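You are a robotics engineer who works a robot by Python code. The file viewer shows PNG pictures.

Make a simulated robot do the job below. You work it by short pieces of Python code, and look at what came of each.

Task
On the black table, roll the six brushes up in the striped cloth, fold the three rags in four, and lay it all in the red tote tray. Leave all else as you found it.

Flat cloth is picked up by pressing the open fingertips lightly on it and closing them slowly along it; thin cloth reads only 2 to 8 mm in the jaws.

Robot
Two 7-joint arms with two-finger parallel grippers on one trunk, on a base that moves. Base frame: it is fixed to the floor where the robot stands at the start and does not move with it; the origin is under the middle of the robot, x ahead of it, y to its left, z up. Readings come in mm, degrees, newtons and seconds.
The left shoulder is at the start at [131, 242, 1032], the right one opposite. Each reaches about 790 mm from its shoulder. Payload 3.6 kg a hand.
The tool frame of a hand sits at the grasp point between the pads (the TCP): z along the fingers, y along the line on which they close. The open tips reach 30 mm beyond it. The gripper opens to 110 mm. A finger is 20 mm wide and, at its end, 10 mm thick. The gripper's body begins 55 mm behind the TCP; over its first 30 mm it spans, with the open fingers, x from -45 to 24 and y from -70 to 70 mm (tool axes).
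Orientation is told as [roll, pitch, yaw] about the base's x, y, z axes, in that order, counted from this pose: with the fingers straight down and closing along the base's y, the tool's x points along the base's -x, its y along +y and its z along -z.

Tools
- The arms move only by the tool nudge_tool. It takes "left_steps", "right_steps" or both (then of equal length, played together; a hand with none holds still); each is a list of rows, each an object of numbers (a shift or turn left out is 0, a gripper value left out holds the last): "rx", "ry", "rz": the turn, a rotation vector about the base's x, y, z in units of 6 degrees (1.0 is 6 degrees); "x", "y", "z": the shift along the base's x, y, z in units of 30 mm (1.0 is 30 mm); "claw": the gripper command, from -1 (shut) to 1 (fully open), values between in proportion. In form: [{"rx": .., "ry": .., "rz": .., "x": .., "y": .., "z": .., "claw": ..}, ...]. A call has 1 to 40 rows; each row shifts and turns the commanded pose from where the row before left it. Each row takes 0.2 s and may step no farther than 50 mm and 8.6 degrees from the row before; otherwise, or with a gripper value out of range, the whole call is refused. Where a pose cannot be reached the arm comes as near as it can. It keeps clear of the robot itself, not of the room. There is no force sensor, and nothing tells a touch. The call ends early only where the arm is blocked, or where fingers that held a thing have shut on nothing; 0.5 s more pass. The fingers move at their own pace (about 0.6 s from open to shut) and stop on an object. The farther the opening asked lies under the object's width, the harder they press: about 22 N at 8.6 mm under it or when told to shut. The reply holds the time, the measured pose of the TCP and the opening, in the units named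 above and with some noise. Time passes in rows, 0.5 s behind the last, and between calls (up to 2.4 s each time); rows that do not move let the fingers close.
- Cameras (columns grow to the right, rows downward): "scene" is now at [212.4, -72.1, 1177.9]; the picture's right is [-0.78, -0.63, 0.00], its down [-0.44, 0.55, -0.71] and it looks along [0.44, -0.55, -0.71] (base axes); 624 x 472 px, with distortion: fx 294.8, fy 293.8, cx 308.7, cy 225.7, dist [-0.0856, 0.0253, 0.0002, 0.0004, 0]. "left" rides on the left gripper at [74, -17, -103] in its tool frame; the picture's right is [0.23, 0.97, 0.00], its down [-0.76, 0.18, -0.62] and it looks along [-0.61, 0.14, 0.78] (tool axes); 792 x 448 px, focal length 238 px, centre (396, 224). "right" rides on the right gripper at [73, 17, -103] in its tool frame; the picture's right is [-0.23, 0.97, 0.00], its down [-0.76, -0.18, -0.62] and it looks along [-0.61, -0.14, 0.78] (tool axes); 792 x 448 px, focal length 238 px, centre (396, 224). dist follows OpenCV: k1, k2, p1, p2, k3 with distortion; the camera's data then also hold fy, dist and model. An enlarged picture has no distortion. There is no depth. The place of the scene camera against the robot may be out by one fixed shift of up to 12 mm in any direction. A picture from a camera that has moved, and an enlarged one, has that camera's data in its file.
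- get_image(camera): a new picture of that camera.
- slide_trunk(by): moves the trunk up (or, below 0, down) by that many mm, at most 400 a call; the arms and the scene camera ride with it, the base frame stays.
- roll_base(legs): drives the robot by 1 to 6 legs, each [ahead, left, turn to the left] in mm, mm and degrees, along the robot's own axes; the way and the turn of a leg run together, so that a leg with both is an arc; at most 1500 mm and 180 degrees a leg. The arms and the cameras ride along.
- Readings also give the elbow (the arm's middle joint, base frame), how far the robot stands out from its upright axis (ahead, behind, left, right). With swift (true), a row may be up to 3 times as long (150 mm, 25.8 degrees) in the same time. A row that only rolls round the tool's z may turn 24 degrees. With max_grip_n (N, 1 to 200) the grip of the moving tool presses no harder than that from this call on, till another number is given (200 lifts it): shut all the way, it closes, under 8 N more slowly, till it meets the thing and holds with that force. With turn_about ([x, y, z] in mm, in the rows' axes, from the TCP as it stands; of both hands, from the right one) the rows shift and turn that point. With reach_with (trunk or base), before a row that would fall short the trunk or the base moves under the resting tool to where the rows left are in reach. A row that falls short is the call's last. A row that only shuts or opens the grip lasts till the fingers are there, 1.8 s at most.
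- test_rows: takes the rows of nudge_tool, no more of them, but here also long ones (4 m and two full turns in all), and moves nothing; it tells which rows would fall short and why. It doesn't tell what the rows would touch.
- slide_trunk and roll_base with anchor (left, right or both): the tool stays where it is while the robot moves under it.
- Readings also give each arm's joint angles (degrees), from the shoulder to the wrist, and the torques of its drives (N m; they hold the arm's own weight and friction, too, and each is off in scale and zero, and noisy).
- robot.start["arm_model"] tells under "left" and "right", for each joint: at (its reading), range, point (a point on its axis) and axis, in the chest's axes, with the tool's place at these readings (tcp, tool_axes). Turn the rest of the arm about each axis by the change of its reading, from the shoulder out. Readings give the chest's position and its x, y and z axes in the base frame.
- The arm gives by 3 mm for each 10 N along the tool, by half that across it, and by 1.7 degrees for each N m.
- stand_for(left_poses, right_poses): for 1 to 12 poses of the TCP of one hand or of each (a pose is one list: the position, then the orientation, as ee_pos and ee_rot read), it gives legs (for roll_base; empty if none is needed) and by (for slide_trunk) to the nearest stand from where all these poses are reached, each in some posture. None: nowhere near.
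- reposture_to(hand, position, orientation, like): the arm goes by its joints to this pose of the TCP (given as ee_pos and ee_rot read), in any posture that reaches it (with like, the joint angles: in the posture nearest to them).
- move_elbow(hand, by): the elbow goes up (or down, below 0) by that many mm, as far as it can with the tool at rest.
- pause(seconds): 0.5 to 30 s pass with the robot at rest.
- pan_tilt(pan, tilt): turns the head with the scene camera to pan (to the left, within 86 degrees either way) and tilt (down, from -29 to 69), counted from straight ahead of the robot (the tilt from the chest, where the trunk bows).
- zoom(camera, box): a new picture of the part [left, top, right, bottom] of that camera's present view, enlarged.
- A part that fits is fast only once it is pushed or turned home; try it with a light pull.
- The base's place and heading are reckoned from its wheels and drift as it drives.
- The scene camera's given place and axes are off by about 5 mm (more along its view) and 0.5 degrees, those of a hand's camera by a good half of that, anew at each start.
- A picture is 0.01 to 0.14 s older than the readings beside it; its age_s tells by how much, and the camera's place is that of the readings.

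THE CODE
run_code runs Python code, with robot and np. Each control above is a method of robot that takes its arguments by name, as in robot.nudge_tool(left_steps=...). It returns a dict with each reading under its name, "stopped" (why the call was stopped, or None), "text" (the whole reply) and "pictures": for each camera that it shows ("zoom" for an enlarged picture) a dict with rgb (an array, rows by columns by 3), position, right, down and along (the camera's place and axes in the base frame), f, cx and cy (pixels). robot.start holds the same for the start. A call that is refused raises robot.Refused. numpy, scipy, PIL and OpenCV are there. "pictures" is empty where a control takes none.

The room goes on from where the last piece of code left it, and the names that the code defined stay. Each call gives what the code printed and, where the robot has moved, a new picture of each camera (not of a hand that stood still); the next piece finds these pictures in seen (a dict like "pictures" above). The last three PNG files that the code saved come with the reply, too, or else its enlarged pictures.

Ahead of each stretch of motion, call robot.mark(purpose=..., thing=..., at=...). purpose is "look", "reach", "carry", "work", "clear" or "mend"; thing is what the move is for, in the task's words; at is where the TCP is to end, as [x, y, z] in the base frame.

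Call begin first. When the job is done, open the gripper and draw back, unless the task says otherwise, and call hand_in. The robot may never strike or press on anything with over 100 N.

Request:
begin()

```text
The code runs in /workdir/runs/start0.
clock: 0.0
left_ee_pos: [413.1, -25.4, 1019.2]
left_ee_rot: [0.1, 0.1, 0.5]
left_opening: 109.8
left_joint angles: [138.8, 9.3, -88.5, 101.0, -94.4, 110.1, -122.9]
left_joint torques: [11.32, 1.9, 6.23, -3.12, 0.0, 0.04, -0.04]
left_elbow: [399.0, 262.9, 1193.0]
right_ee_pos: [142.3, -599.0, 927.2]
right_ee_rot: [-0.1, -0.4, 0.4]
right_opening: 109.8
right_joint angles: [120.6, 31.6, 74.3, 116.2, 38.8, 114.6, -8.0]
right_joint torques: [6.1, -1.54, -5.37, -1.04, -0.11, -0.07, -0.01]
right_elbow: [374.0, -428.7, 1095.0]
trunk travel left (down, up): [-152.0, 611.0]
robot x, y, heading: [0.1, 0.0, -0.3]
stands out: [480.0, 280.0, 310.0, 670.0]
chest position: [112.3, -0.4, 1038.2]
chest axes: [[0.9504, 0.0001, -0.311], [0.0, 1.0, 0.0002], [0.311, -0.0002, 0.9504]]
head pan, tilt: [-51.1, 45.1]
at 0 s; pictures: scene, right, left
```

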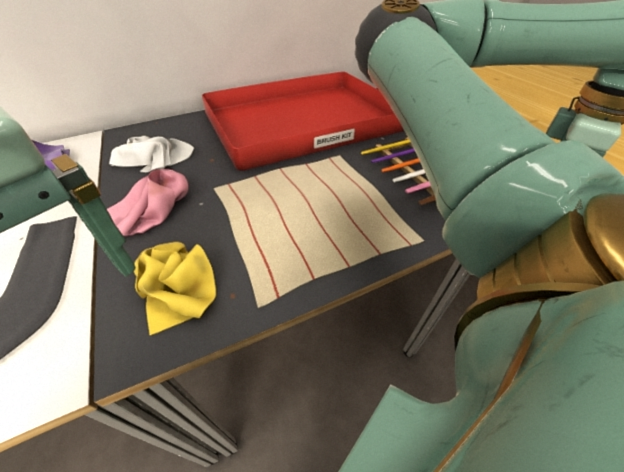

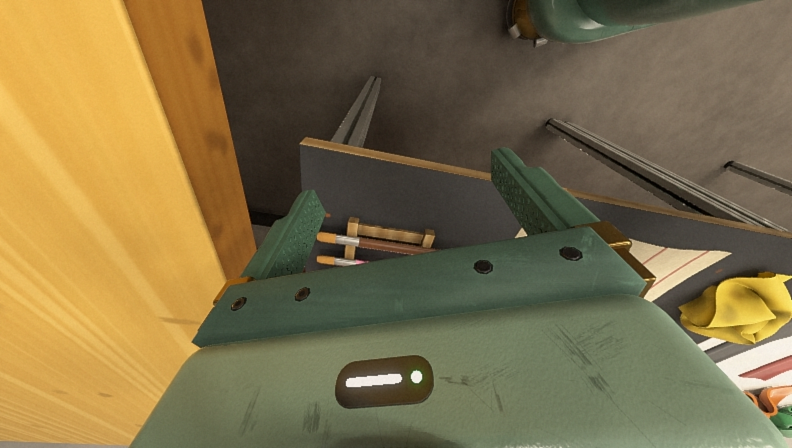

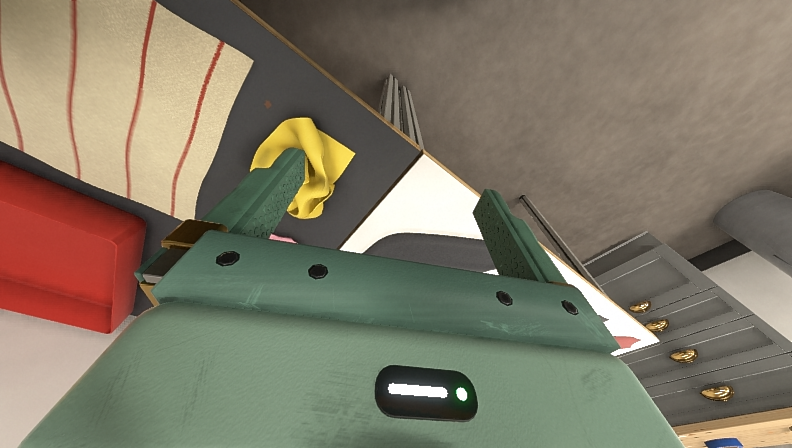

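```python
import json, pprint
s=robot.start
print(s.keys())
pprint.pprint(s['arm_model'])
for k,p in s['pictures'].items():
    print(k,{a:(b if a!='rgb' else b.shape) for a,b in p.items()})
z1=robot.zoom(camera='scene',box=[90,110,290,350])
z2=robot.zoom(camera='scene',box=[190,50,470,260])
z3=robot.zoom(camera='scene',box=[340,120,460,230])
print({a:(b if a!='rgb' else b.shape) for a,b in z1['pictures']['zoom'].items()})
```

```text
dict_keys(['stopped', 'text', 'clock', 'left_ee_pos', 'left_ee_rot', 'left_opening', 'left_joint angles', 'left_joint torques', 'left_elbow', 'right_ee_pos', 'right_ee_rot', 'right_opening', 'right_joint angles', 'right_joint torques', 'right_elbow', 'trunk travel left (down, up)', 'robot x, y, heading', 'stands out', 'chest position', 'chest axes', 'head pan, tilt', 'pictures', 'arm_model'])
{'left': {'at': [138.83, 9.29, -88.52, 101.01, -94.44, 110.08, -122.9],
          'axis': [[-0.0001, -1.0, 0.0002],
                   [-0.7532, 0.0002, 0.6578],
                   [-0.6492, -0.1615, -0.7433],
                   [0.7557, -0.0256, -0.6545],
                   [0.0389, 0.9992, 0.0058],
                   [0.5332, 0.4758, 0.6995],
                   [-0.3091, -0.0007, 0.951]],
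          'point': [[19.3, 173.9, 0.1],
                    [19.3, 241.9, 0.1],
                    [80.1, 257.1, 69.6],
                    [224.4, 263.6, 236.0],
                    [239.9, 170.6, 257.5],
                    [232.3, -25.1, 256.4],
                    [249.3, -25.0, 204.1]],
          'range': [[-66.0, 170.0],
                    [-23.0, 147.0],
                    [-147.0, 147.0],
                    [2.0, 144.0],
                    [-164.0, 164.0],
                    [-164.0, 164.0],
                    [-172.0, 172.0]],
          'slides': [False, False, False, False, False, False, False],
          'tcp': [291.0, -24.9, 75.7],
          'tool_axes': [[-0.951, -0.0079, -0.3091],
                        [-0.0077, 1.0, -0.0018],
                        [0.3091, 0.0007, -0.951]]},
 'right': {'at': [120.65, 31.63, 74.32, 116.24, 38.81, 114.58, -7.96],
           'axis': [[-0.0001, -1.0, 0.0002],
                    [0.5103, -0.0002, -0.86],
                    [0.7322, -0.5244, 0.4346],
                    [0.3694, -0.2303, -0.9003],
                    [-0.837, -0.5034, -0.2146],
                    [0.0498, -0.8591, -0.5093],
                    [0.3179, -0.0017, -0.9481]],
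           'point': [[19.3, -173.4, 0.2],
                     [19.3, -241.5, 0.2],
                     [87.8, -290.6, 40.8],
                     [231.1, -429.0, 135.0],
                     [165.7, -499.7, 126.3],
                     [1.8, -598.3, 84.3],
                     [19.3, -598.3, 32.1]],
           'range': [[-66.0, 170.0],
                     [-23.0, 147.0],
                     [-147.0, 147.0],
                     [2.0, 144.0],
                     [-164.0, 164.0],
                     [-164.0, 164.0],
                     [-172.0, 172.0]],
           'slides': [False, False, False, False, False, False, False],
           'tcp': [62.2, -598.6, -95.9],
           'tool_axes': [[-0.9481, -0.0061, -0.3179],
                         [-0.0053, 1.0, -0.0035],
                         [0.3179, -0.0017, -0.9481]]}}
scene {'position': array([ 212.4,  -72.1, 1177.9]), 'right': array([-7.785e-01, -6.277e-01,  3.000e-04]), 'down': array([-0.4448,  0.5513, -0.7058]), 'along': array([ 0.4428, -0.5496, -0.7084]), 'f': 294.8, 'cx': 308.7, 'cy': 225.7, 'fy': 293.8, 'dist': array([-0.0856,  0.0253,  0.0002,  0.0004,  0.    ]), 'model': 'radial', 'age_s': 0.044, 'rgb': (472, 624, 3)}
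right {'position': array([  67.9, -582.5, 1028.8]), 'right': array([2.218e-01, 9.751e-01, 6.000e-04]), 'down': array([ 0.7586, -0.173 ,  0.6282]), 'along': array([ 0.6127, -0.1388, -0.7781]), 'f': 238.4, 'cx': 396.0, 'cy': 224.0, 'age_s': 0.047, 'rgb': (448, 792, 3)}
left {'position': array([ 340.2,  -42.9, 1122.7]), 'right': array([-0.2342,  0.9722,  0.0023]), 'down': array([0.7621, 0.1821, 0.6212]), 'along': array([ 0.6035,  0.1472, -0.7836]), 'f': 238.4, 'cx': 396.0, 'cy': 224.0, 'age_s': 0.022, 'rgb': (448, 792, 3)}
{'position': array([ 212.4,  -72.1, 1177.9]), 'right': array([-7.785e-01, -6.277e-01,  3.000e-04]), 'down': array([-0.4448,  0.5513, -0.7058]), 'along': array([ 0.4428, -0.5496, -0.7084]), 'f': 546.4, 'cx': 543.4, 'cy': 227.0, 'age_s': 0.044, 'rgb': (471, 624, 3)}
at 0 s; pictures: 002_zoom.png, 003_zoom.png, 004_zoom.png
```

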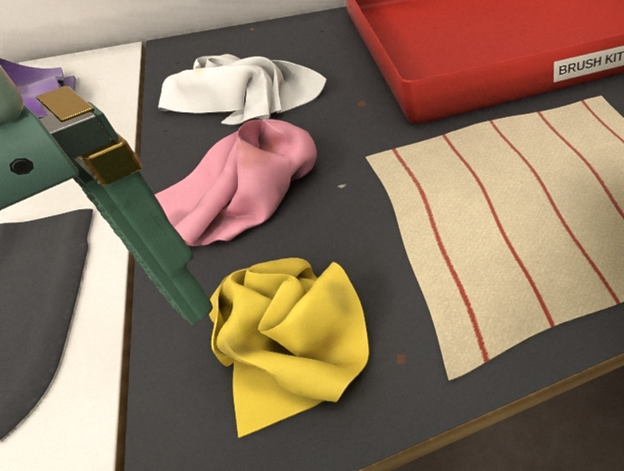

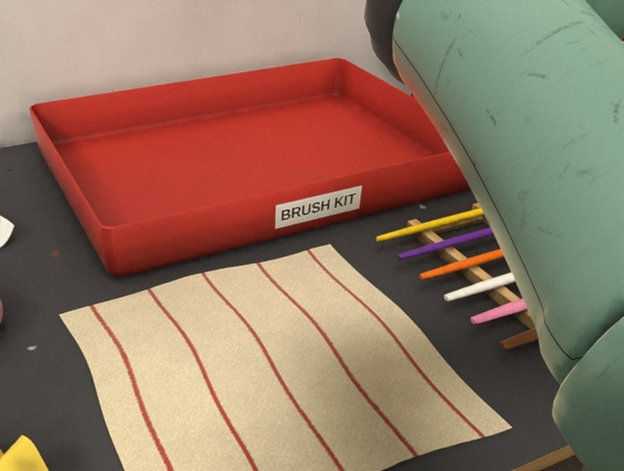

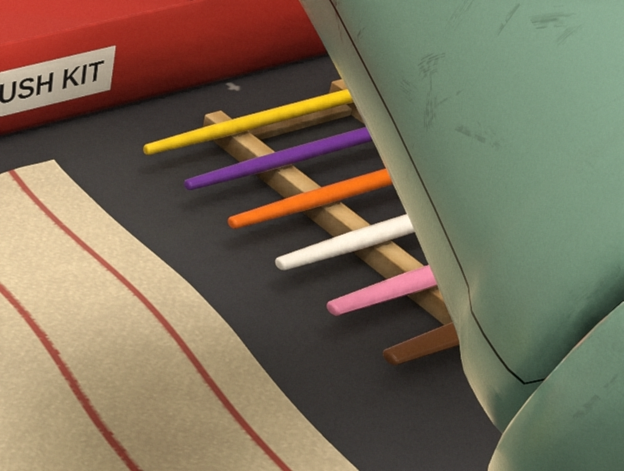

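```python
import cv2
from PIL import Image, ImageDraw
from scipy.spatial.transform import Rotation as Rot
np.set_printoptions(precision=1,suppress=True,linewidth=150)
def ray(p,u,v):
    fx=p['f'];fy=p.get('fy',fx)
    if 'dist' in p and p['dist'] is not None:
        K=np.array([[fx,0,p['cx']],[0,fy,p['cy']],[0,0,1]],float)
        x,y=cv2.undistortPointsIter(np.array([[[u,v]]],float),K,np.array(p['dist'],float),None,None,(3,50,1e-9))[0,0]
    else:
        x=(u-p['cx'])/fx;y=(v-p['cy'])/fy
    d=np.array(p['along'])+x*np.array(p['right'])+y*np.array(p['down'])
    return np.array(p['position'],float),d/np.linalg.norm(d)
def onz(p,u,v,z):
    o,d=ray(p,u,v);return o+d*(z-o[2])/d[2]
def tri(*obs):
    A=np.zeros((3,3));b=np.zeros(3);rs=[]
    for p,u,v in obs:
        o,d=ray(p,u,v);M=np.eye(3)-np.outer(d,d);A+=M;b+=M@o;rs.append((o,M))
    X=np.linalg.solve(A,b)
    return X,[round(float(np.linalg.norm(M@(X-o))),1) for o,M in rs]
def proj(p,X):
    X=np.asarray(X,float);D=X-np.array(p['position'])
    zz=D@np.array(p['along']);x=D@np.array(p['right'])/zz;y=D@np.array(p['down'])/zz
    if 'dist' in p and p['dist'] is not None:
        k1,k2,p1,p2,k3=p['dist'];r2=x*x+y*y;rad=1+k1*r2+k2*r2*r2+k3*r2**3
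        x,y=x*rad+2*p1*x*y+p2*(r2+2*x*x),y*rad+p1*(r2+2*y*y)+2*p2*x*y
    u=p['f']*x+p['cx'];v=p.get('fy',p['f'])*y+p['cy']
    u=np.where(zz>1,u,-1e4);v=np.where(zz>1,v,-1e4)
    return np.stack([u,v],-1)
P0=s['pictures']
print(tri((P0['scene'],258,307),(P0['left'],254,61)))
print(tri((P0['scene'],93,405),(P0['left'],421,150)))
print(tri((P0['scene'],232,296),(P0['left'],268,104)))
print(tri((P0['scene'],150,334),(P0['left'],355,153)))
print(tri((P0['scene'],258,307),(P0['right'],732,252),(P0['left'],254,61)))
print(tri((P0['scene'],423,241),(P0['right'],522,228)))
for k in P0: Image.fromarray(P0[k]['rgb']).resize((P0[k]['rgb'].shape[1]*2,P0[k]['rgb'].shape[0]*2),Image.LANCZOS).save(f'p0_{k}.png')
```

```text
(array([ 398.7, -189.5,  805.4]), [0.6, 0.6])
(array([446.6,  18.4, 818.8]), [1.3, 1.3])
(array([ 439.9, -177.6,  807. ]), [0.5, 0.5])
(array([470.9, -67.2, 819.8]), [1.1, 1.1])
(array([ 398.5, -190. ,  802.2]), [2.1, 2.6, 0.6])
(array([ 277.8, -469.7,  799.9]), [9.3, 9.3])
at 0 s; pictures: p0_scene.png, p0_right.png, p0_left.png
```

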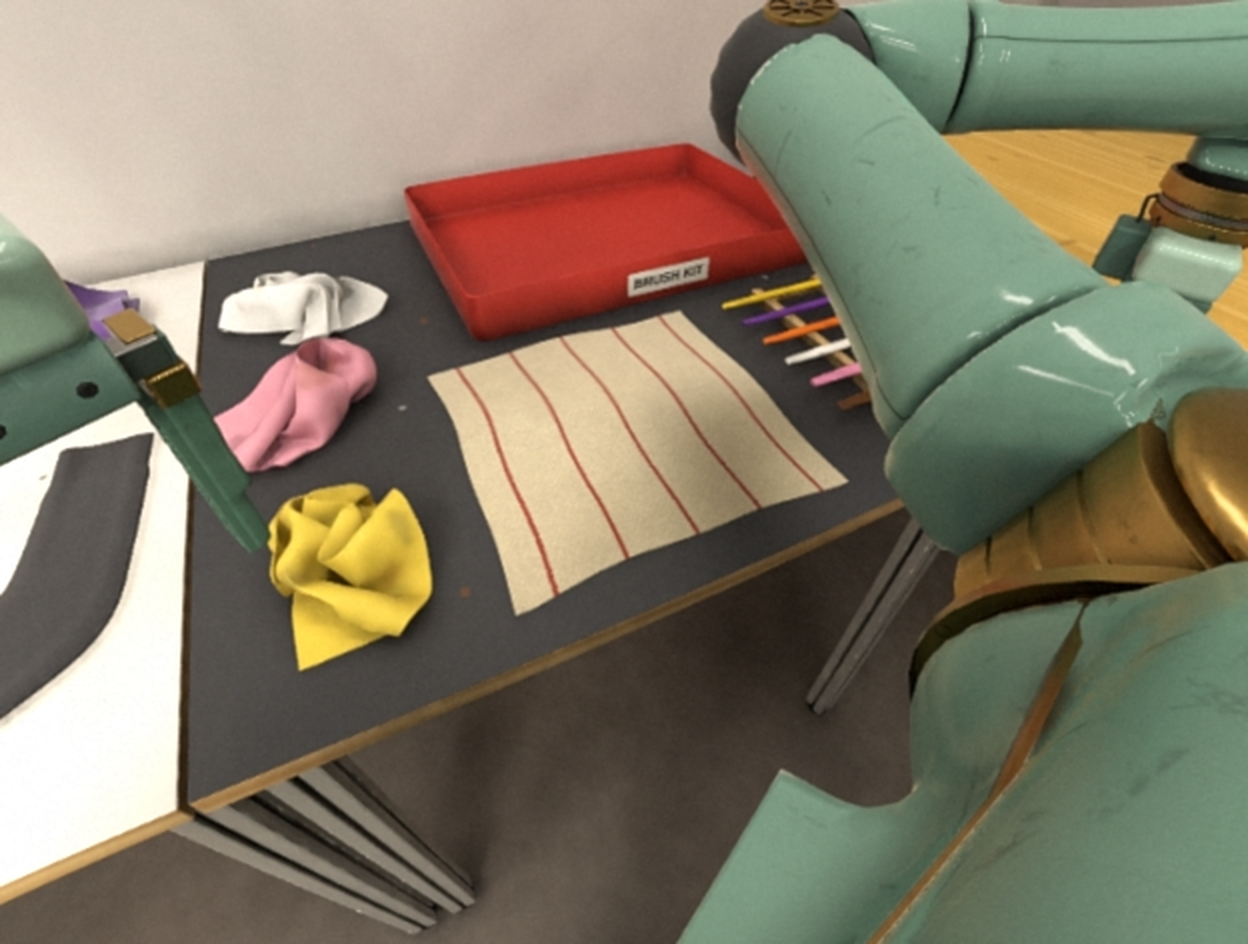

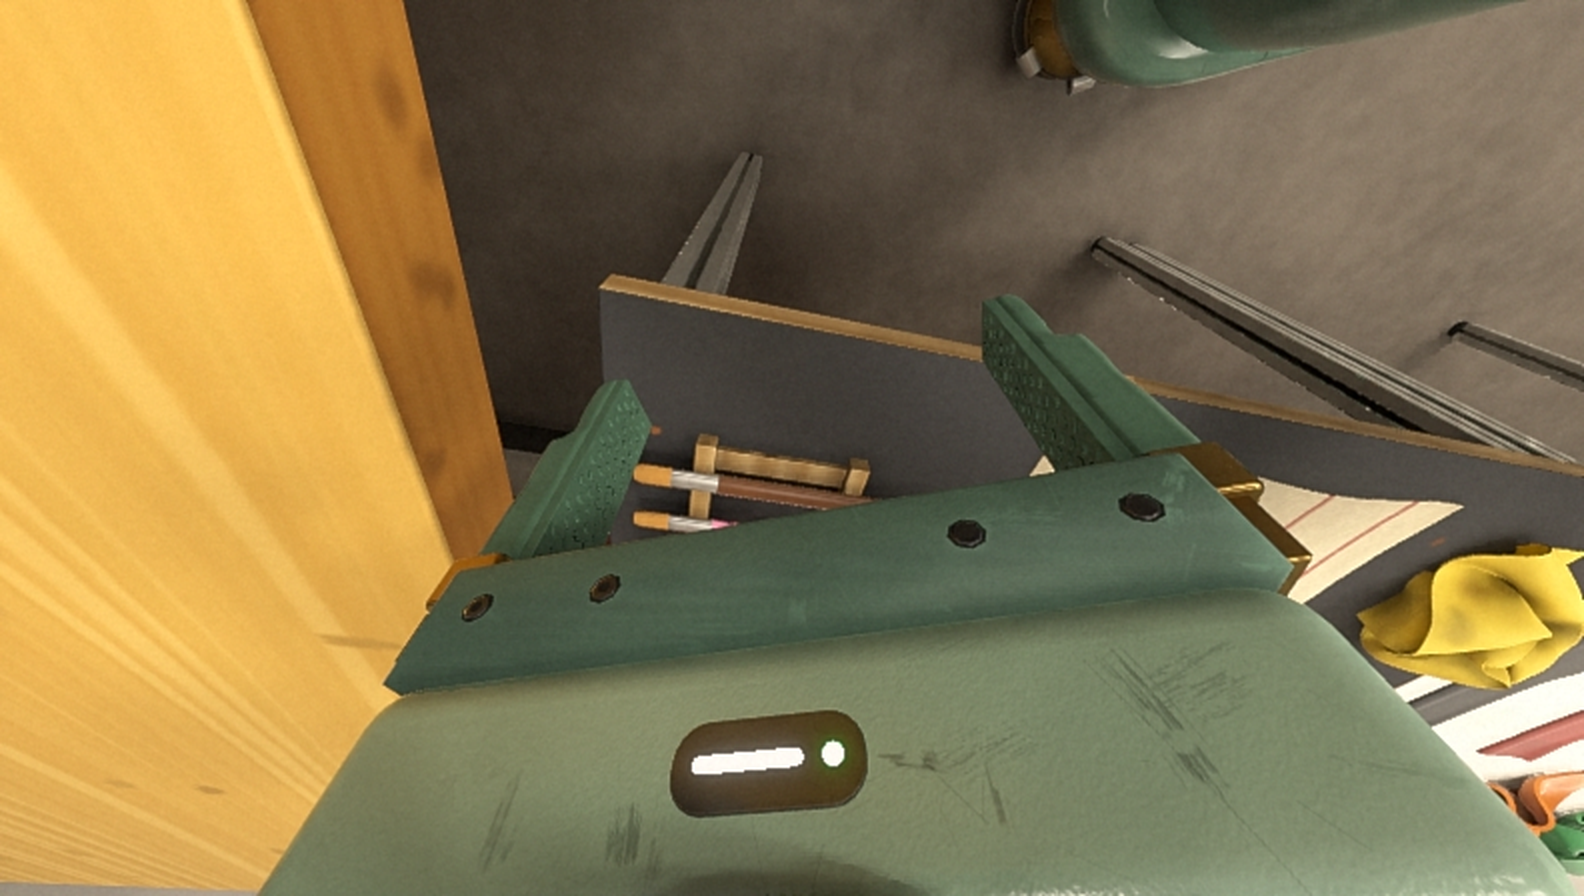

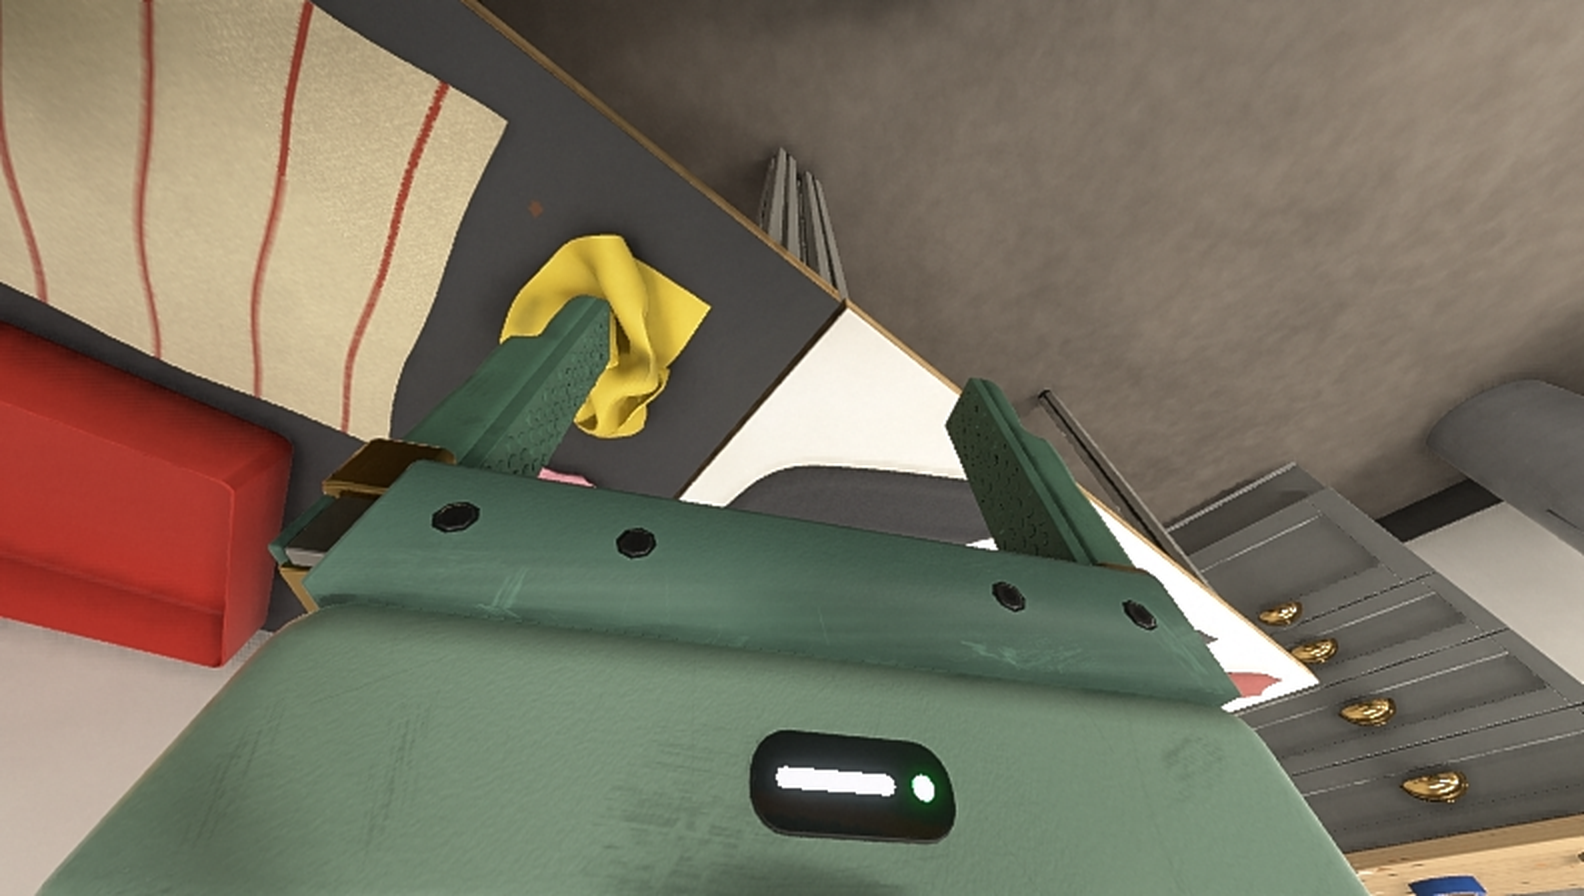

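```python
def ortho0(p,z,x0,x1,y0,y1,sc=1.0):
    xs=np.arange(x1,x0,-1/sc);ys=np.arange(y1,y0,-1/sc)
    X,Y=np.meshgrid(xs,ys,indexing='ij')
    uv=proj(p,np.stack([X,Y,np.full_like(X,z)],-1)).astype(np.float32)
    im=cv2.remap(p['rgb'],uv[...,0],uv[...,1],cv2.INTER_CUBIC)
    im=Image.fromarray(im);d=ImageDraw.Draw(im)
    for x in range(int(np.ceil(x0/100))*100,int(x1),100):
        d.line([(0,(x1-x)*sc),(im.size[0],(x1-x)*sc)],fill=(0,255,255),width=1);d.text((2,(x1-x)*sc),str(x),fill=(0,255,255))
    for y in range(int(np.ceil(y0/100))*100,int(y1),100):
        d.line([((y1-y)*sc,0),((y1-y)*sc,im.size[1])],fill=(0,255,255),width=1);d.text(((y1-y)*sc+2,2),str(y),fill=(0,255,255))
    return im
for k in P0: ortho0(P0[k],803,-100,1100,-1200,300,0.7).save(f'o_{k}.png')
for nm,k,u,v in [('FL','scene',93,405),('BL','scene',102.5,130),('edge','scene',450,251),('FL','left',421,150),('edge','left',231,0),('FR','right',301,144),('edge','right',490,180),('edge','right',791,238),('side','right',303,225)]:
    print(nm,k,onz(P0[k],u,v,803))
```

```text
FL scene [456.8  23.8 803. ]
BL scene [1147.1 -294.6  803. ]
edge scene [ 223.8 -465.4  803. ]
FL left [452.3  20.2 803. ]
edge left [ 351.8 -205.6  803. ]
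FR right [ 129.5 -689.6  803. ]
edge right [ 209.4 -512.4  803. ]
edge right [ 380.5 -135.1  803. ]
side right [ 222.  -733.8  803. ]
at 0 s; pictures: o_scene.png, o_right.png, o_left.png
```

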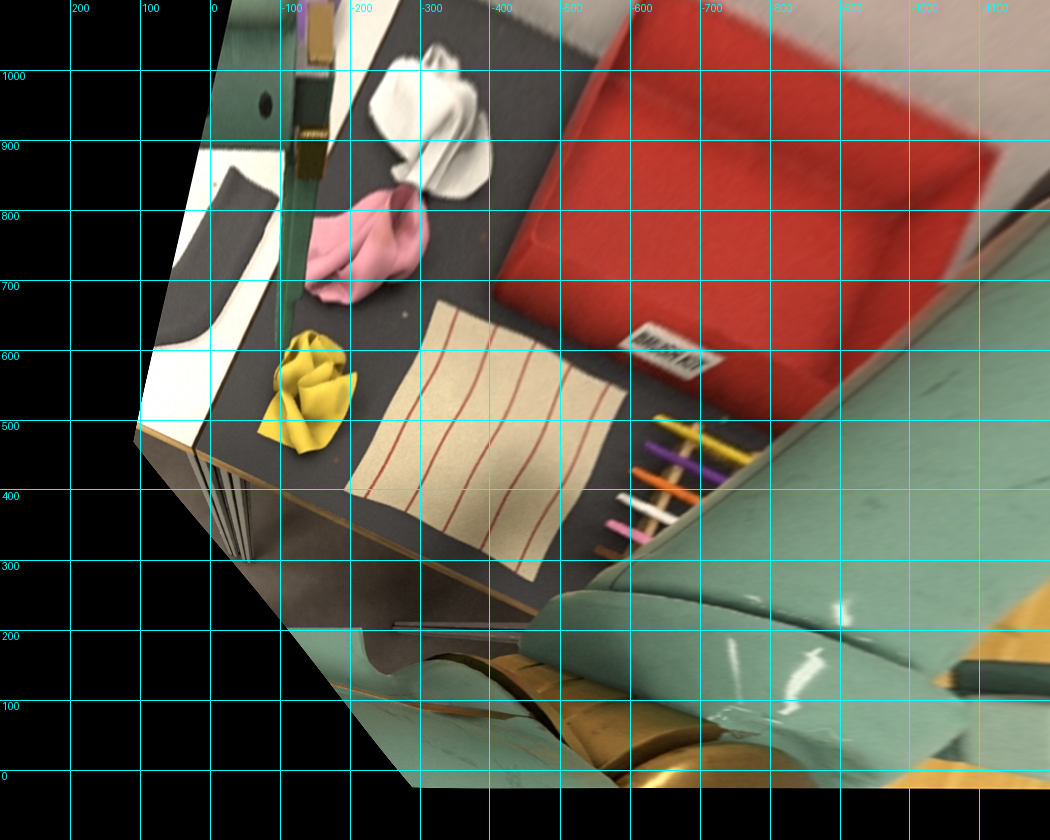

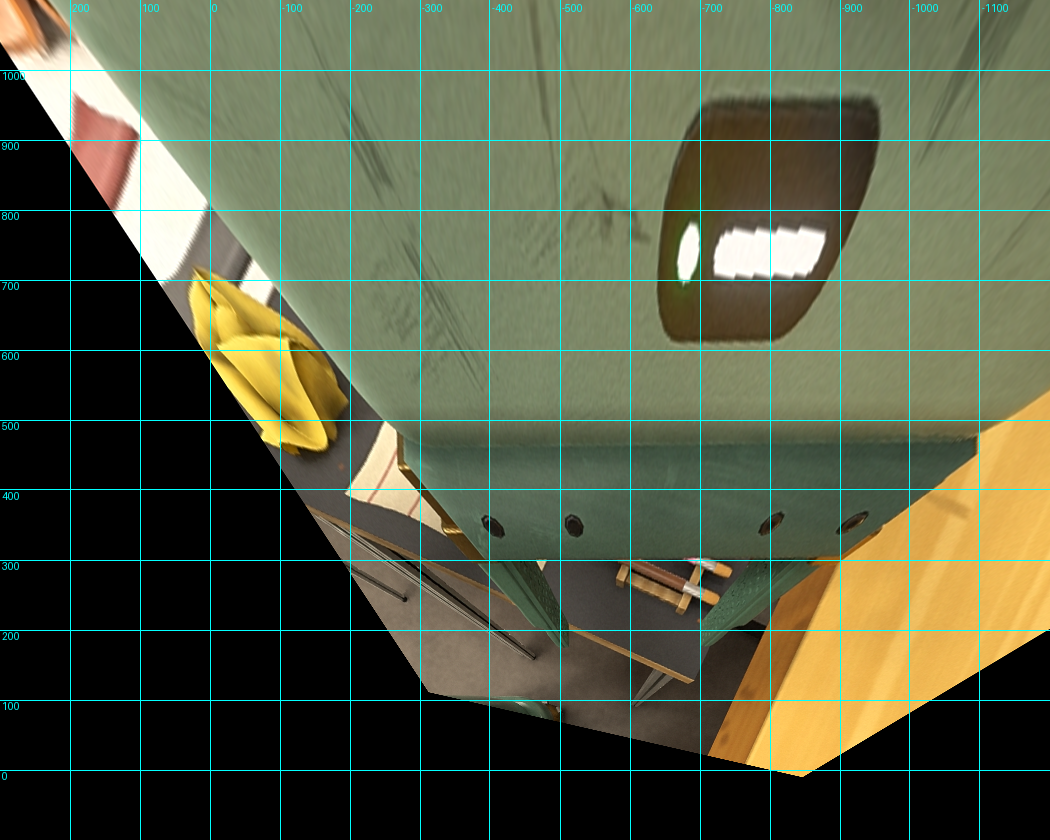

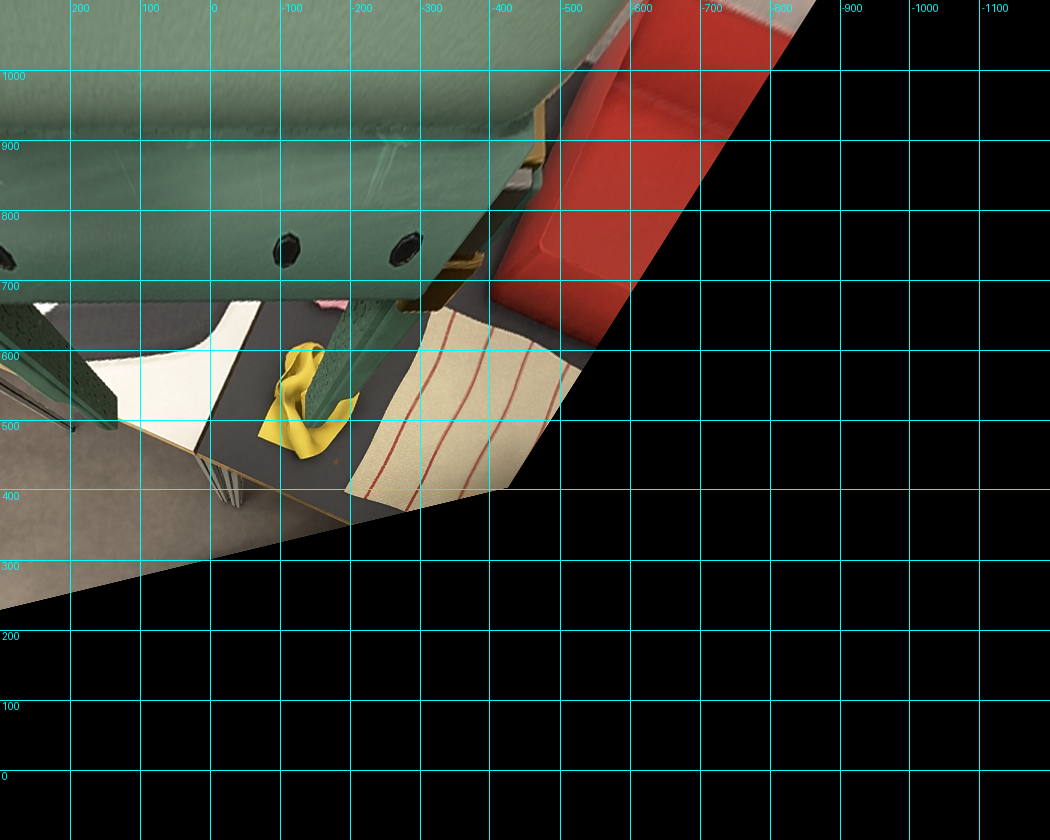

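```python
TH=np.radians(-24.5);FL=np.array([454.,22.,0])
RT=Rot.from_euler('z',TH).as_matrix()
def T2B(p): return FL+RT@np.array(p,float)
def B2T(p): return RT.T@(np.array(p,float)-FL)
for nm,u,v,z in [('wheel',515,35,0),('wheel',540,45,0),('base',575,43,150),('base',575,43,250),('legR',375,77,0),('legL',549,122,0),('legW',728,164,0)]:
    X=onz(P0['right'],u,v,z);print(nm,X,B2T(X))
for nm,u,v,z in [('legL',238,452,0),('legW',213,463,0),('legR',408,355,0)]:
    X=onz(P0['scene'],u,v,z);print(nm,X,B2T(X))
for z in (803,850,900,950):
    print(z,B2T(onz(P0['right'],122,0,z)),B2T(onz(P0['right'],226,280,z)),B2T(onz(P0['right'],203,0,z)))
print(B2T([0,0,0]))
def tp(a,l,z,yaw=0,pitch=0): return list(T2B([a,l,z]))+[0,pitch,yaw-24.5]
for L,R in [([tp(573,-110,850),tp(60,-200,835),tp(340,-250,835)],[tp(330,-660,850),tp(110,-660,850),tp(60,-450,835),tp(500,-550,900)]),
            ([tp(60,-280,835),tp(340,-280,835)],[tp(330,-660,850),tp(110,-660,850),tp(60,-450,835)]),
            ([tp(60,-280,835),tp(340,-280,835),tp(520,-420,900)],[tp(520,-600,900)])]:
    r=robot.stand_for(left_poses=L,right_poses=R);print(r['text'])
robot.zoom(camera='right',box=[460,0,792,190])
```

```text
wheel [ 166.3 -191.3    0. ] [-173.3 -313.4    0. ]
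wheel [ 213.7 -104.8    0. ] [-166.  -215.1    0. ]
base [210.3 -74.9 150. ] [-181.6 -189.2  150. ]
base [ 194.1 -132.6  250. ] [-172.4 -248.5  250. ]
legR [ 178.6 -686.7    0. ] [  43.3 -759.1    0. ]
legL [491.1 -31.    0. ] [ 55.7 -32.8   0. ]
legW [871.5 806.3   0. ] [ 54.7 886.8   0. ]
legL [469.5 -21.6   0. ] [ 32.2 -33.2   0. ]
legW [509.3  50.8   0. ] [38.4 49.2  0. ]
legR [ 181.9 -665.9    0. ] [  37.7 -738.8    0. ]
803 [ -78.9 -899.1  803. ] [ 235.2 -901.1  803. ] [ -90.3 -844.2  803. ]
850 [ -83.4 -859.8  850. ] [ 165.3 -861.4  850. ] [ -92.4 -816.3  850. ]
900 [ -88.2 -817.9  900. ] [  90.9 -819.1  900. ] [ -94.7 -786.7  900. ]
950 [ -93.1 -776.1  950. ] [  16.6 -776.8  950. ] [ -97. -757.  950.]
[-404.  -208.3    0. ]
legs: None
by: None
legs: [[75.0, -225.0, 0.0], [0.0, 0.0, -30.0]]
by: 100.0
legs: None
by: None
at 0 s; pictures: scene, 008_zoom.png
```

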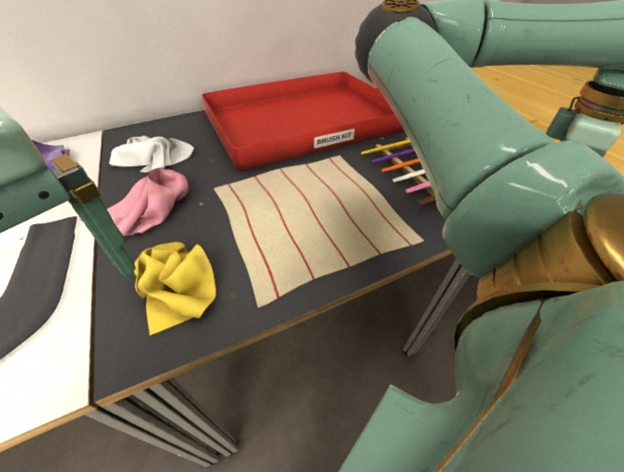

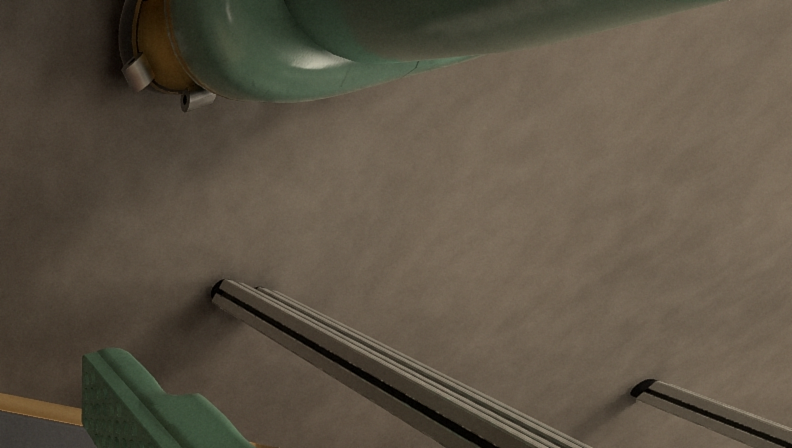

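```python
robot.mark(purpose='reach',thing='brushes',at=[142,-599,1070])
r=robot.slide_trunk(by=150);print(r['text'])
r=robot.pan_tilt(pan=-10,tilt=66);print(r['text'])
```

```text
clock: 2.4
left_ee_pos: [413.6, -25.4, 1168.1]
left_ee_rot: [0.2, 0.5, 0.4]
left_opening: 109.8
left_joint angles: [131.5, 7.5, -97.2, 89.7, -91.1, 107.2, -134.2]
left_joint torques: [13.01, 2.81, 5.93, -3.51, -0.02, 0.15, -0.07]
left_elbow: [337.0, 253.9, 1351.8]
right_ee_pos: [142.9, -598.4, 1076.1]
right_ee_rot: [-0.3, -0.5, 0.4]
right_opening: 109.8
right_joint angles: [107.5, 23.7, 76.5, 115.3, 39.4, 117.4, -0.2]
right_joint torques: [8.18, -0.62, -5.5, -0.91, -0.23, -0.01, -0.04]
right_elbow: [343.0, -393.1, 1235.0]
trunk travel left (down, up): [-302.0, 461.0]
robot x, y, heading: [0.2, 0.0, -0.3]
stands out: [470.0, 280.0, 310.0, 670.0]
chest position: [54.2, -0.2, 1187.3]
chest axes: [[0.989, 0.0001, -0.1479], [0.0, 1.0, 0.0004], [0.1479, -0.0003, 0.989]]
head pan, tilt: [-51.1, 45.1]
clock: 3.9
left_ee_pos: [412.9, -24.9, 1169.3]
left_ee_rot: [0.1, 0.3, 0.4]
left_opening: 109.8
left_joint angles: [131.5, 7.5, -97.2, 89.7, -91.1, 107.2, -134.2]
left_joint torques: [12.61, 2.33, 6.18, -3.28, 0.02, 0.06, -0.03]
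left_elbow: [337.0, 253.8, 1353.0]
right_ee_pos: [142.0, -598.6, 1077.5]
right_ee_rot: [-0.3, -0.6, 0.4]
right_opening: 109.8
right_joint angles: [107.7, 23.7, 76.4, 115.2, 39.3, 117.4, -0.2]
right_joint torques: [7.8, -1.09, -5.38, -0.82, -0.13, -0.06, -0.01]
right_elbow: [342.0, -392.9, 1236.0]
trunk travel left (down, up): [-302.0, 461.0]
robot x, y, heading: [0.1, 0.0, -0.3]
stands out: [470.0, 280.0, 310.0, 670.0]
chest position: [53.4, -0.0, 1187.5]
chest axes: [[0.9891, 0.0, -0.1472], [0.0, 1.0, 0.0002], [0.1472, -0.0002, 0.9891]]
head pan, tilt: [-9.9, 66.1]
at 4 s; pictures: scene, right, left
```

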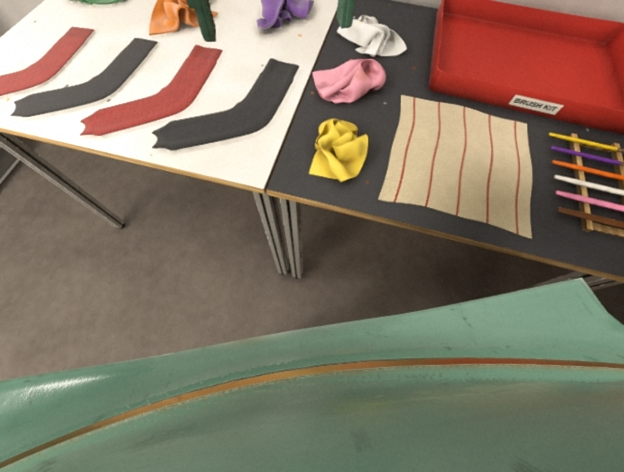

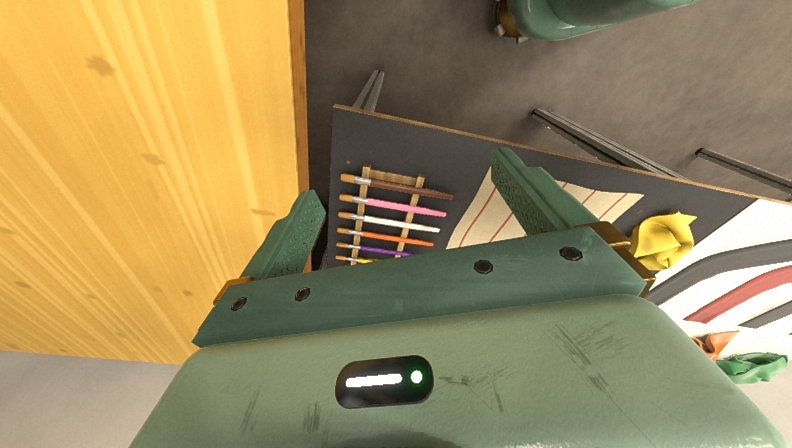

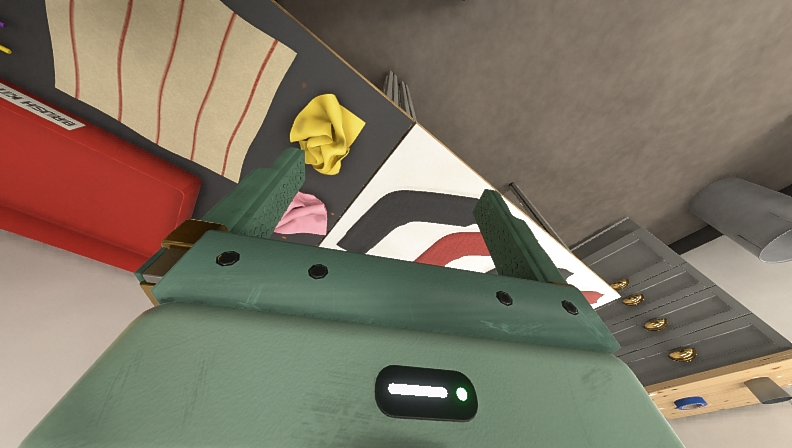

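```python
P1=dict(seen)
print(P1['scene']['position'],P1['scene']['along'])
for u,v in [(0,382),(150,360),(300,335),(450,308),(580,279)]:
    print(u,v,onz(P1['scene'],u,v,803),onz(P1['scene'],u,v,1150))
# counter edge height from two right pics
for z in (850,880,900,920,950):
    print(z,B2T(onz(P0['right'],122,0,z)),B2T(onz(P0['right'],226,280,z)),'|',B2T(onz(P1['right'],289,0,z)),B2T(onz(P1['right'],299,190,z)))
print(tri((P0['right'],301,144),(P1['right'],334,107)))
print(tri((P0['left'],254,61),(P1['left'],297,53),(P0['scene'],258,307),(P1['scene'],378,200)))
print(tri((P0['scene'],423,241),(P1['scene'],533,238)))
AM=s['arm_model']
def fk(h,q):
    m=AM[h];R=np.eye(3);t=np.zeros(3);pts=[]
    for i in range(7):
        ax=np.array(m['axis'][i]);p=np.array(m['point'][i])
        pts.append(R@p+t)
        Ri=Rot.from_rotvec(ax/np.linalg.norm(ax)*np.radians(q[i]-m['at'][i])).as_matrix()
        t=R@(p-Ri@p)+t;R=R@Ri
    return R@np.array(m['tcp'])+t,R@np.array(m['tool_axes']).T,np.array(pts)
def chest(r): return np.array(r['chest position']),np.array(r['chest axes']).T
for h in ('left','right'):
    c,C=chest(r);p,R,pts=fk(h,r[h+'_joint angles']);print(c+C@p,r[h+'_ee_pos']);print(np.round(C@R,2).tolist());print(c+pts@C.T)
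```

```text
[ 143.4  -11.7 1303.5] [ 0.4 -0.1 -0.9]
0 382 [177.4 483.3 803. ] [ 153.8  140.1 1150. ]
150 360 [173.9 240.3 803. ] [ 152.8   65.6 1150. ]
300 335 [174.   -2.8 803. ] [ 152.8   -9.  1150. ]
450 308 [ 170.4 -258.6  803. ] [ 151.7  -87.4 1150. ]
580 279 [ 171.9 -517.3  803. ] [ 152.2 -166.8 1150. ]
850 [ -83.4 -859.8  850. ] [ 165.3 -861.4  850. ] | [-102.1 -820.8  850. ] [ 124.1 -821.9  850. ]
880 [ -86.3 -834.7  880. ] [ 120.7 -836.   880. ] | [-102.1 -810.7  880. ] [ 103.5 -811.6  880. ]
900 [ -88.2 -817.9  900. ] [  90.9 -819.1  900. ] | [-102.  -803.9  900. ] [  89.8 -804.8  900. ]
920 [ -90.2 -801.2  920. ] [  61.2 -802.2  920. ] | [-102.  -797.1  920. ] [  76.1 -797.9  920. ]
950 [ -93.1 -776.1  950. ] [  16.6 -776.8  950. ] | [-101.9 -787.   950. ] [  55.5 -787.7  950. ]
(array([ 132.2, -692.1,  796.7]), [1.1, 1.1])
(array([ 398.8, -192.4,  798.2]), [0.9, 1.2, 3.5, 4.0])
(array([ 280.7, -533.6,  729. ]), [0.3, 0.3])
[ 412.3  -24.7 1169.3] [412.9, -24.9, 1169.3]
[[-1.0, -0.01, -0.01], [-0.01, 1.0, 0.0], [0.01, 0.0, -1.0]]
[[  72.5  173.9 1184.8]
 [  72.5  241.9 1184.8]
 [ 150.3  254.2 1235.4]
 [ 336.9  254.  1352.6]
 [ 377.8  167.3 1365.4]
 [ 413.3  -25.2 1359.3]
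 [ 413.1  -25.  1304.3]]
[ 141.6 -598.2 1077.7] [142.0, -598.6, 1077.5]
[[-1.0, -0.01, 0.01], [-0.01, 1.0, -0.01], [-0.01, -0.01, -1.0]]
[[  72.5 -173.4 1184.8]
 [  72.5 -241.5 1184.8]
 [ 157.  -279.2 1198.6]
 [ 342.1 -392.9 1235.7]
 [ 289.9 -473.  1250. ]
 [ 139.5 -597.2 1267.7]
 [ 140.1 -597.4 1212.7]]
at 4 s; pictures: none, as the robot has not moved
```

```python
from scipy.optimize import least_squares
R0=np.diag([-1.,1,-1])
def eul2R(e): return Rot.from_euler('xyz',e,degrees=True).as_matrix()@R0
def R2eul(R): return Rot.from_matrix(R@R0.T).as_euler('xyz',degrees=True)
def ik(h,p,R,q0,elbow_w=0.0,elbow=None,reg=0.02):
    rg=np.array(AM[h]['range'],float);q0=np.clip(np.array(q0,float),rg[:,0]+1,rg[:,1]-1)
    def f(q):
        pp,RR,pts=fk(h,q)
        e=[pp-p,Rot.from_matrix(RR@R.T).as_rotvec()*300,reg*(q-q0)]
        if elbow is not None: e.append(elbow_w*(pts[3]-elbow))
        return np.concatenate(e)
    so=least_squares(f,q0,bounds=(rg[:,0],rg[:,1]))
    pp,RR,pts=fk(h,so.x)
    return so.x,np.linalg.norm(pp-p),np.degrees(np.linalg.norm(Rot.from_matrix(RR@R.T).as_rotvec())),pts
c0,C0=chest(r)
def Rtab(yaw=0,tilt=0,side=0):
    # table-frame tool orientation: yaw about z, then tilt about l (positive: top of hand leans ahead), side about a
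    return Rot.from_euler('x',side,degrees=True).as_matrix()@Rot.from_euler('y',tilt,degrees=True).as_matrix()@Rot.from_euler('z',yaw,degrees=True).as_matrix()@R0
ST=np.array([-230,-370,0.])
def ikT(h,p,R,q0,**k):
    q,ep,er,pts=ik(h,C0.T@(np.array(p)-ST-c0),C0.T@R,q0,**k)
    return q,round(ep,1),round(er,1),ST+c0+C0@pts[3]
for h,l,yaw,seeds in [('left',-310,-90,[[70,40,-60,100,90,-80,-60],[70,40,-60,100,-90,80,100]]),('right',-430,90,[[70,40,60,100,90,80,90],[70,40,60,100,-90,-80,-90]])]:
    for q0 in seeds:
        print(h,q0)
        for a,t in [(45,0),(150,-48),(150,0),(180,48),(400,0),(560,-35)]:
            tip=np.array([a,l,820.]);R=Rtab(yaw,t);p=tip-R[:,2]*20
            print('  ',a,t,*ikT(h,p,R,q0))
for q0 in [[70,40,60,100,90,80,90],[70,40,60,100,-90,-80,-90]]:
    for a,l in [(110,-660),(330,-660),(130,-370)]:
        print(a,l,*ikT('right',[a,l,850],Rtab(90),q0))
```

```text
left [70, 40, -60, 100, 90, -80, -60]
   45 0 [  71.9   24.  -100.1  128.7   93.  -108.9   52. ] 0.0 0.0 [ 105.6  -27.5 1047.6]
   150 -48 [  19.6   21.1  -67.9  125.8   10.2 -112.5   12.6] 0.0 0.0 [-88.6 -41.2 891.7]
   150 0 [  74.5   24.6  -93.1  110.7   97.4 -103.7   30.2] 0.0 0.0 [ 112.3  -24.9 1063.3]
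   180 48 [  77.1    4.3  -97.6   48.1  160.9 -130.4    2.2] 0.0 0.0 [ 133.  -133.4 1067.3]
   400 0 [ 80.5 -12.5 -65.6  11.4  86.8 -93.1 -38.8] 2.6 0.3 [ 130.6 -221.4 1104.3]
   560 -35 [ 78.3 -10.8 -74.2  11.1  59.8 -46.3 -45. ] 43.9 3.1 [ 128.1 -214.  1088.7]
left [70, 40, -60, 100, -90, 80, 100]
   45 0 [  70.    24.2  -98.4  128.7 -158.8  111.1  159.9] 0.0 0.0 [ 101.   -26.2 1040. ]
   150 -48 [  96.7   10.7 -118.9  118.3 -164.   101.1  172. ] 62.6 19.5 [ 153.2  -95.1 1161.2]
   150 0 [  75.7   24.5  -94.5  110.8 -146.1  102.2  146.5] 0.0 0.0 [ 114.7  -25.3 1068.4]
   180 48 [  79.7    3.8 -103.8   48.1 -105.3  126.3   88.9] 0.0 0.0 [ 136.8 -135.5 1077.4]
   400 0 [  83.2  -12.   -93.3   11.5 -119.4   89.5   87.9] 2.7 0.3 [ 130.8 -221.2 1104.6]
   560 -35 [  81.4  -10.8 -106.8   11.1 -112.1   42.9  114.2] 44.0 3.1 [ 128.1 -214.  1088.7]
right [70, 40, 60, 100, 90, 80, 90]
   45 0 [ -9.3 -23.  -28.9 128.8  73.  164.   22.4] 4.1 0.7 [-219.  -476.7  908.8]
   150 -48 [ -5.8   4.  -43.8 125.8 116.2  88.9 102.4] 0.0 0.0 [-214.  -613.1  876.6]
   150 0 [ 11.9 -23.  -18.1 110.6  81.8 164.   24.3] 8.3 1.4 [-112.6 -481.3  903.4]
   180 48 [ 73.  -19.2  46.    2.   75.8 154.3  43.9] 21.9 2.4 [ 123.4 -528.5 1073.4]
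   400 0 [ 79.9 -22.1  58.3  11.3  89.6  92.6  75. ] 2.5 0.3 [ 130.4 -517.4 1104.5]
   560 -35 [ 77.2 -20.6  62.   11.1  93.2  43.2  94.9] 43.8 3.1 [ 128.1 -525.8 1088.6]
right [70, 40, 60, 100, -90, -80, -90]
   45 0 [ 112.3  -23.   147.   131.6  -53.4  -75.4 -172. ] 187.1 22.9 [ 133.2 -504.2 1231.3]
   150 -48 [-19.9 -14.6 -31.  125.8 -21.1 -69.1 -53.6] 0.0 0.0 [-277.3 -518.3  910.7]
   150 0 [ 102.4  -23.   147.    74.6  -92.8  -70.  -110.5] 170.9 20.7 [ 136.9 -504.2 1180.8]
   180 48 [  74.1  -19.4  113.5    2.   -43.  -151.4   -8.1] 21.9 2.4 [ 113.8 -532.9 1049.2]
   400 0 [ 82.7 -22.9  87.7  11.4 -64.7 -89.  -52. ] 2.5 0.3 [ 130.3 -517.1 1104.7]
   560 -35 [ 77.5 -20.8  65.4  11.2 -67.6 -42.9 -63. ] 43.8 3.1 [ 128.1 -525.7 1088.6]
110 -660 [ 10.5  39.5 -13.1 129.8 160.1 151.9  63. ] 0.0 0.0 [-120.3 -804.7  941. ]
330 -660 [ 59.3 -23.   49.4  75.3  87.9 123.1  11.5] 0.0 0.0 [  83.9 -510.  1012.7]
130 -370 [ 11.7 -23.  -29.3 107.4  84.5 164.   36.9] 13.2 2.2 [-116.1 -476.5  905.1]
110 -660 [  13.9  -23.    24.6  128.8   46.9 -164.   -55.1] 17.5 2.9 [-103.6 -500.8  896.7]
330 -660 [  59.3  -23.    49.4   75.3   -6.7 -123.1  -83.1] 0.0 0.0 [  83.9 -510.  1012.8]
130 -370 [  75.4  -23.   147.     2.  -114.7 -103.2  -36.1] 168.8 20.4 [ 103.  -504.2 1047.5]
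at 4 s; pictures: none, as the robot has not moved
```

```python
rng=np.random.default_rng(0)
def sols(h,p,R,n=40,elb=None):
    rg=np.array(AM[h]['range'],float);out=[]
    sg=1 if h=='left' else -1
    for i in range(n):
        q0=np.array([65,35,-85,100,0,0,0.]);q0[4:]=rng.uniform(rg[4:,0],rg[4:,1])
        q,ep,er,el=ikT(h,p,R,q0,reg=0.0005,elbow_w=0.01,elbow=C0.T@(np.array([200,sg*480,1060.])-c0))
        if ep<3 and er<1 and not any(np.abs(q-o[0]).max()<10 for o in out): out.append((q,el))
    return out
for h,l,yaw in [('left',-310,-90),('right',-430,90)]:
    for a,t in [(45,0),(150,-48),(150,0),(180,48),(350,0)]:
        tip=np.array([a,l,820.]);R=Rtab(yaw,t);p=tip-R[:,2]*20
        print(h,a,t,[(np.round(q).astype(int).tolist(),np.round(e).astype(int).tolist()) for q,e in sols(h,p,R,10)])
for a,l in [(110,-660),(330,-660),(130,-370)]:
    print(a,l,[(np.round(q).astype(int).tolist(),np.round(e).astype(int).tolist()) for q,e in sols('right',[a,l,850],Rtab(90),10)])
for h,l in [('left',-250),('right',-490)]:
  for yaw in (-90,-45,0,45,90):
    print(h,yaw,[(np.round(q).astype(int).tolist(),np.round(e).astype(int).tolist()) for q,e in sols(h,[200,l,850],Rtab(yaw),10)])
```

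```text
left 45 0 [([57, 25, -86, 129, 96, -127, 54], [65, -24, 991]), ([65, 25, -94, 129, -164, 117, 154], [88, -24, 1020]), ([97, 15, -123, 129, -136, 78, -172], [150, -73, 1160]), ([43, 22, -73, 129, 164, 146, 120], [18, -36, 942])]
left 150 -48 [([49, 25, -96, 126, 35, -127, 49], [32, -23, 958]), ([49, 25, -96, 126, 125, 127, 139], [32, -23, 958])]
left 150 0 [([63, 24, -80, 111, 98, -118, 32], [86, -28, 1015]), ([63, 24, -80, 111, -162, 118, 132], [86, -28, 1015]), ([44, 17, -59, 111, 164, 145, 101], [32, -60, 945])]
left 180 48 [([69, 4, -78, 48, -143, 146, 78], [119, -135, 1037]), ([69, 4, -78, 48, 155, -146, 16], [119, -135, 1037])]
left 350 0 [([74, 6, -74, 54, -149, 104, 103], [132, -123, 1064]), ([74, 6, -74, 54, 96, -104, -12], [131, -123, 1064])]
right 45 0 [([97, 15, -123, 129, -136, 78, -172], [150, -667, 1160]), ([57, 25, -86, 129, 96, -127, 54], [65, -716, 991]), ([43, 22, -73, 129, 164, 146, 120], [18, -704, 942])]
right 150 -48 [([49, 25, -96, 126, 35, -127, 49], [32, -717, 959]), ([89, 6, -134, 126, 157, 121, -172], [147, -624, 1111]), ([49, 25, -96, 126, 125, 127, 139], [32, -717, 959])]
right 150 0 [([63, 24, -80, 111, 98, -118, 32], [86, -712, 1015]), ([44, 17, -59, 111, 164, 145, 101], [32, -680, 945]), ([63, 24, -80, 111, -162, 118, 132], [86, -712, 1015])]
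right 180 48 [([69, 4, -78, 48, -143, 146, 78], [119, -605, 1037]), ([69, 4, -78, 48, 155, -146, 16], [119, -605, 1037])]
right 350 0 [([74, 6, -74, 54, 96, -104, -12], [132, -617, 1064]), ([60, -4, -37, 54, 164, 123, 80], [100, -574, 1010])]
110 -660 [([40, 66, -56, 130, 94, -106, 1], [-66, -888, 1068]), ([40, 66, -56, 130, -152, 106, 114], [-66, -888, 1068])]
330 -660 [([67, 39, -63, 75, 100, -108, -24], [70, -786, 1059]), ([67, 39, -63, 75, -149, 108, 87], [70, -786, 1059])]
130 -370 [([63, 13, -81, 107, 100, -123, 41], [99, -656, 1010]), ([64, 14, -82, 107, -164, 122, 137], [101, -657, 1014]), ([48, 9, -66, 107, 164, 146, 109], [51, -634, 952])]
left -90 [([44, 22, -48, 107, 164, 146, 87], [30, -33, 952]), ([64, 32, -75, 107, 100, -116, 19], [78, 12, 1032]), ([64, 32, -75, 107, -157, 116, 122], [78, 12, 1032])]
left -45 [([64, 32, -75, 107, 100, -116, 64], [78, 12, 1032]), ([64, 32, -75, 107, -157, 116, 167], [78, 12, 1032]), ([89, 32, -105, 107, -130, 87, -172], [117, 12, 1130])]
left 0 [([64, 32, -75, 107, 100, -116, 109], [78, 12, 1032]), ([64, 32, -75, 107, -157, 116, -148], [78, 12, 1032])]
left 45 [([64, 32, -75, 107, -157, 116, -103], [78, 12, 1032]), ([64, 32, -75, 107, 100, -116, 154], [78, 12, 1032]), ([44, 22, -48, 107, 164, 146, -138], [30, -33, 952])]
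left 90 [([64, 32, -75, 107, -157, 116, -58], [78, 12, 1032]), ([44, 22, -48, 107, 164, 146, -93], [30, -33, 952])]
right -90 [([64, 32, -75, 107, -157, 116, -58], [77, -752, 1033]), ([64, 32, -75, 107, 100, -116, -162], [77, -752, 1032])]
right -45 [([64, 32, -75, 107, -157, 116, -103], [78, -752, 1033]), ([64, 32, -75, 107, 100, -116, 154], [78, -752, 1033]), ([44, 22, -48, 107, 164, 146, -138], [30, -707, 952])]
right 0 [([64, 32, -75, 107, 100, -116, 109], [78, -752, 1033]), ([64, 32, -75, 107, -157, 116, -148], [77, -752, 1032])]
right 45 [([89, 32, -105, 107, -130, 87, -172], [117, -752, 1130]), ([64, 32, -75, 107, 100, -116, 64], [77, -752, 1032])]
right 90 [([64, 32, -75, 107, 100, -116, 19], [77, -752, 1032]), ([64, 32, -75, 107, -157, 116, 122], [77, -752, 1032]), ([44, 22, -48, 107, 164, 146, 87], [30, -707, 952])]
at 4 s; pictures: none, as the robot has not moved
```

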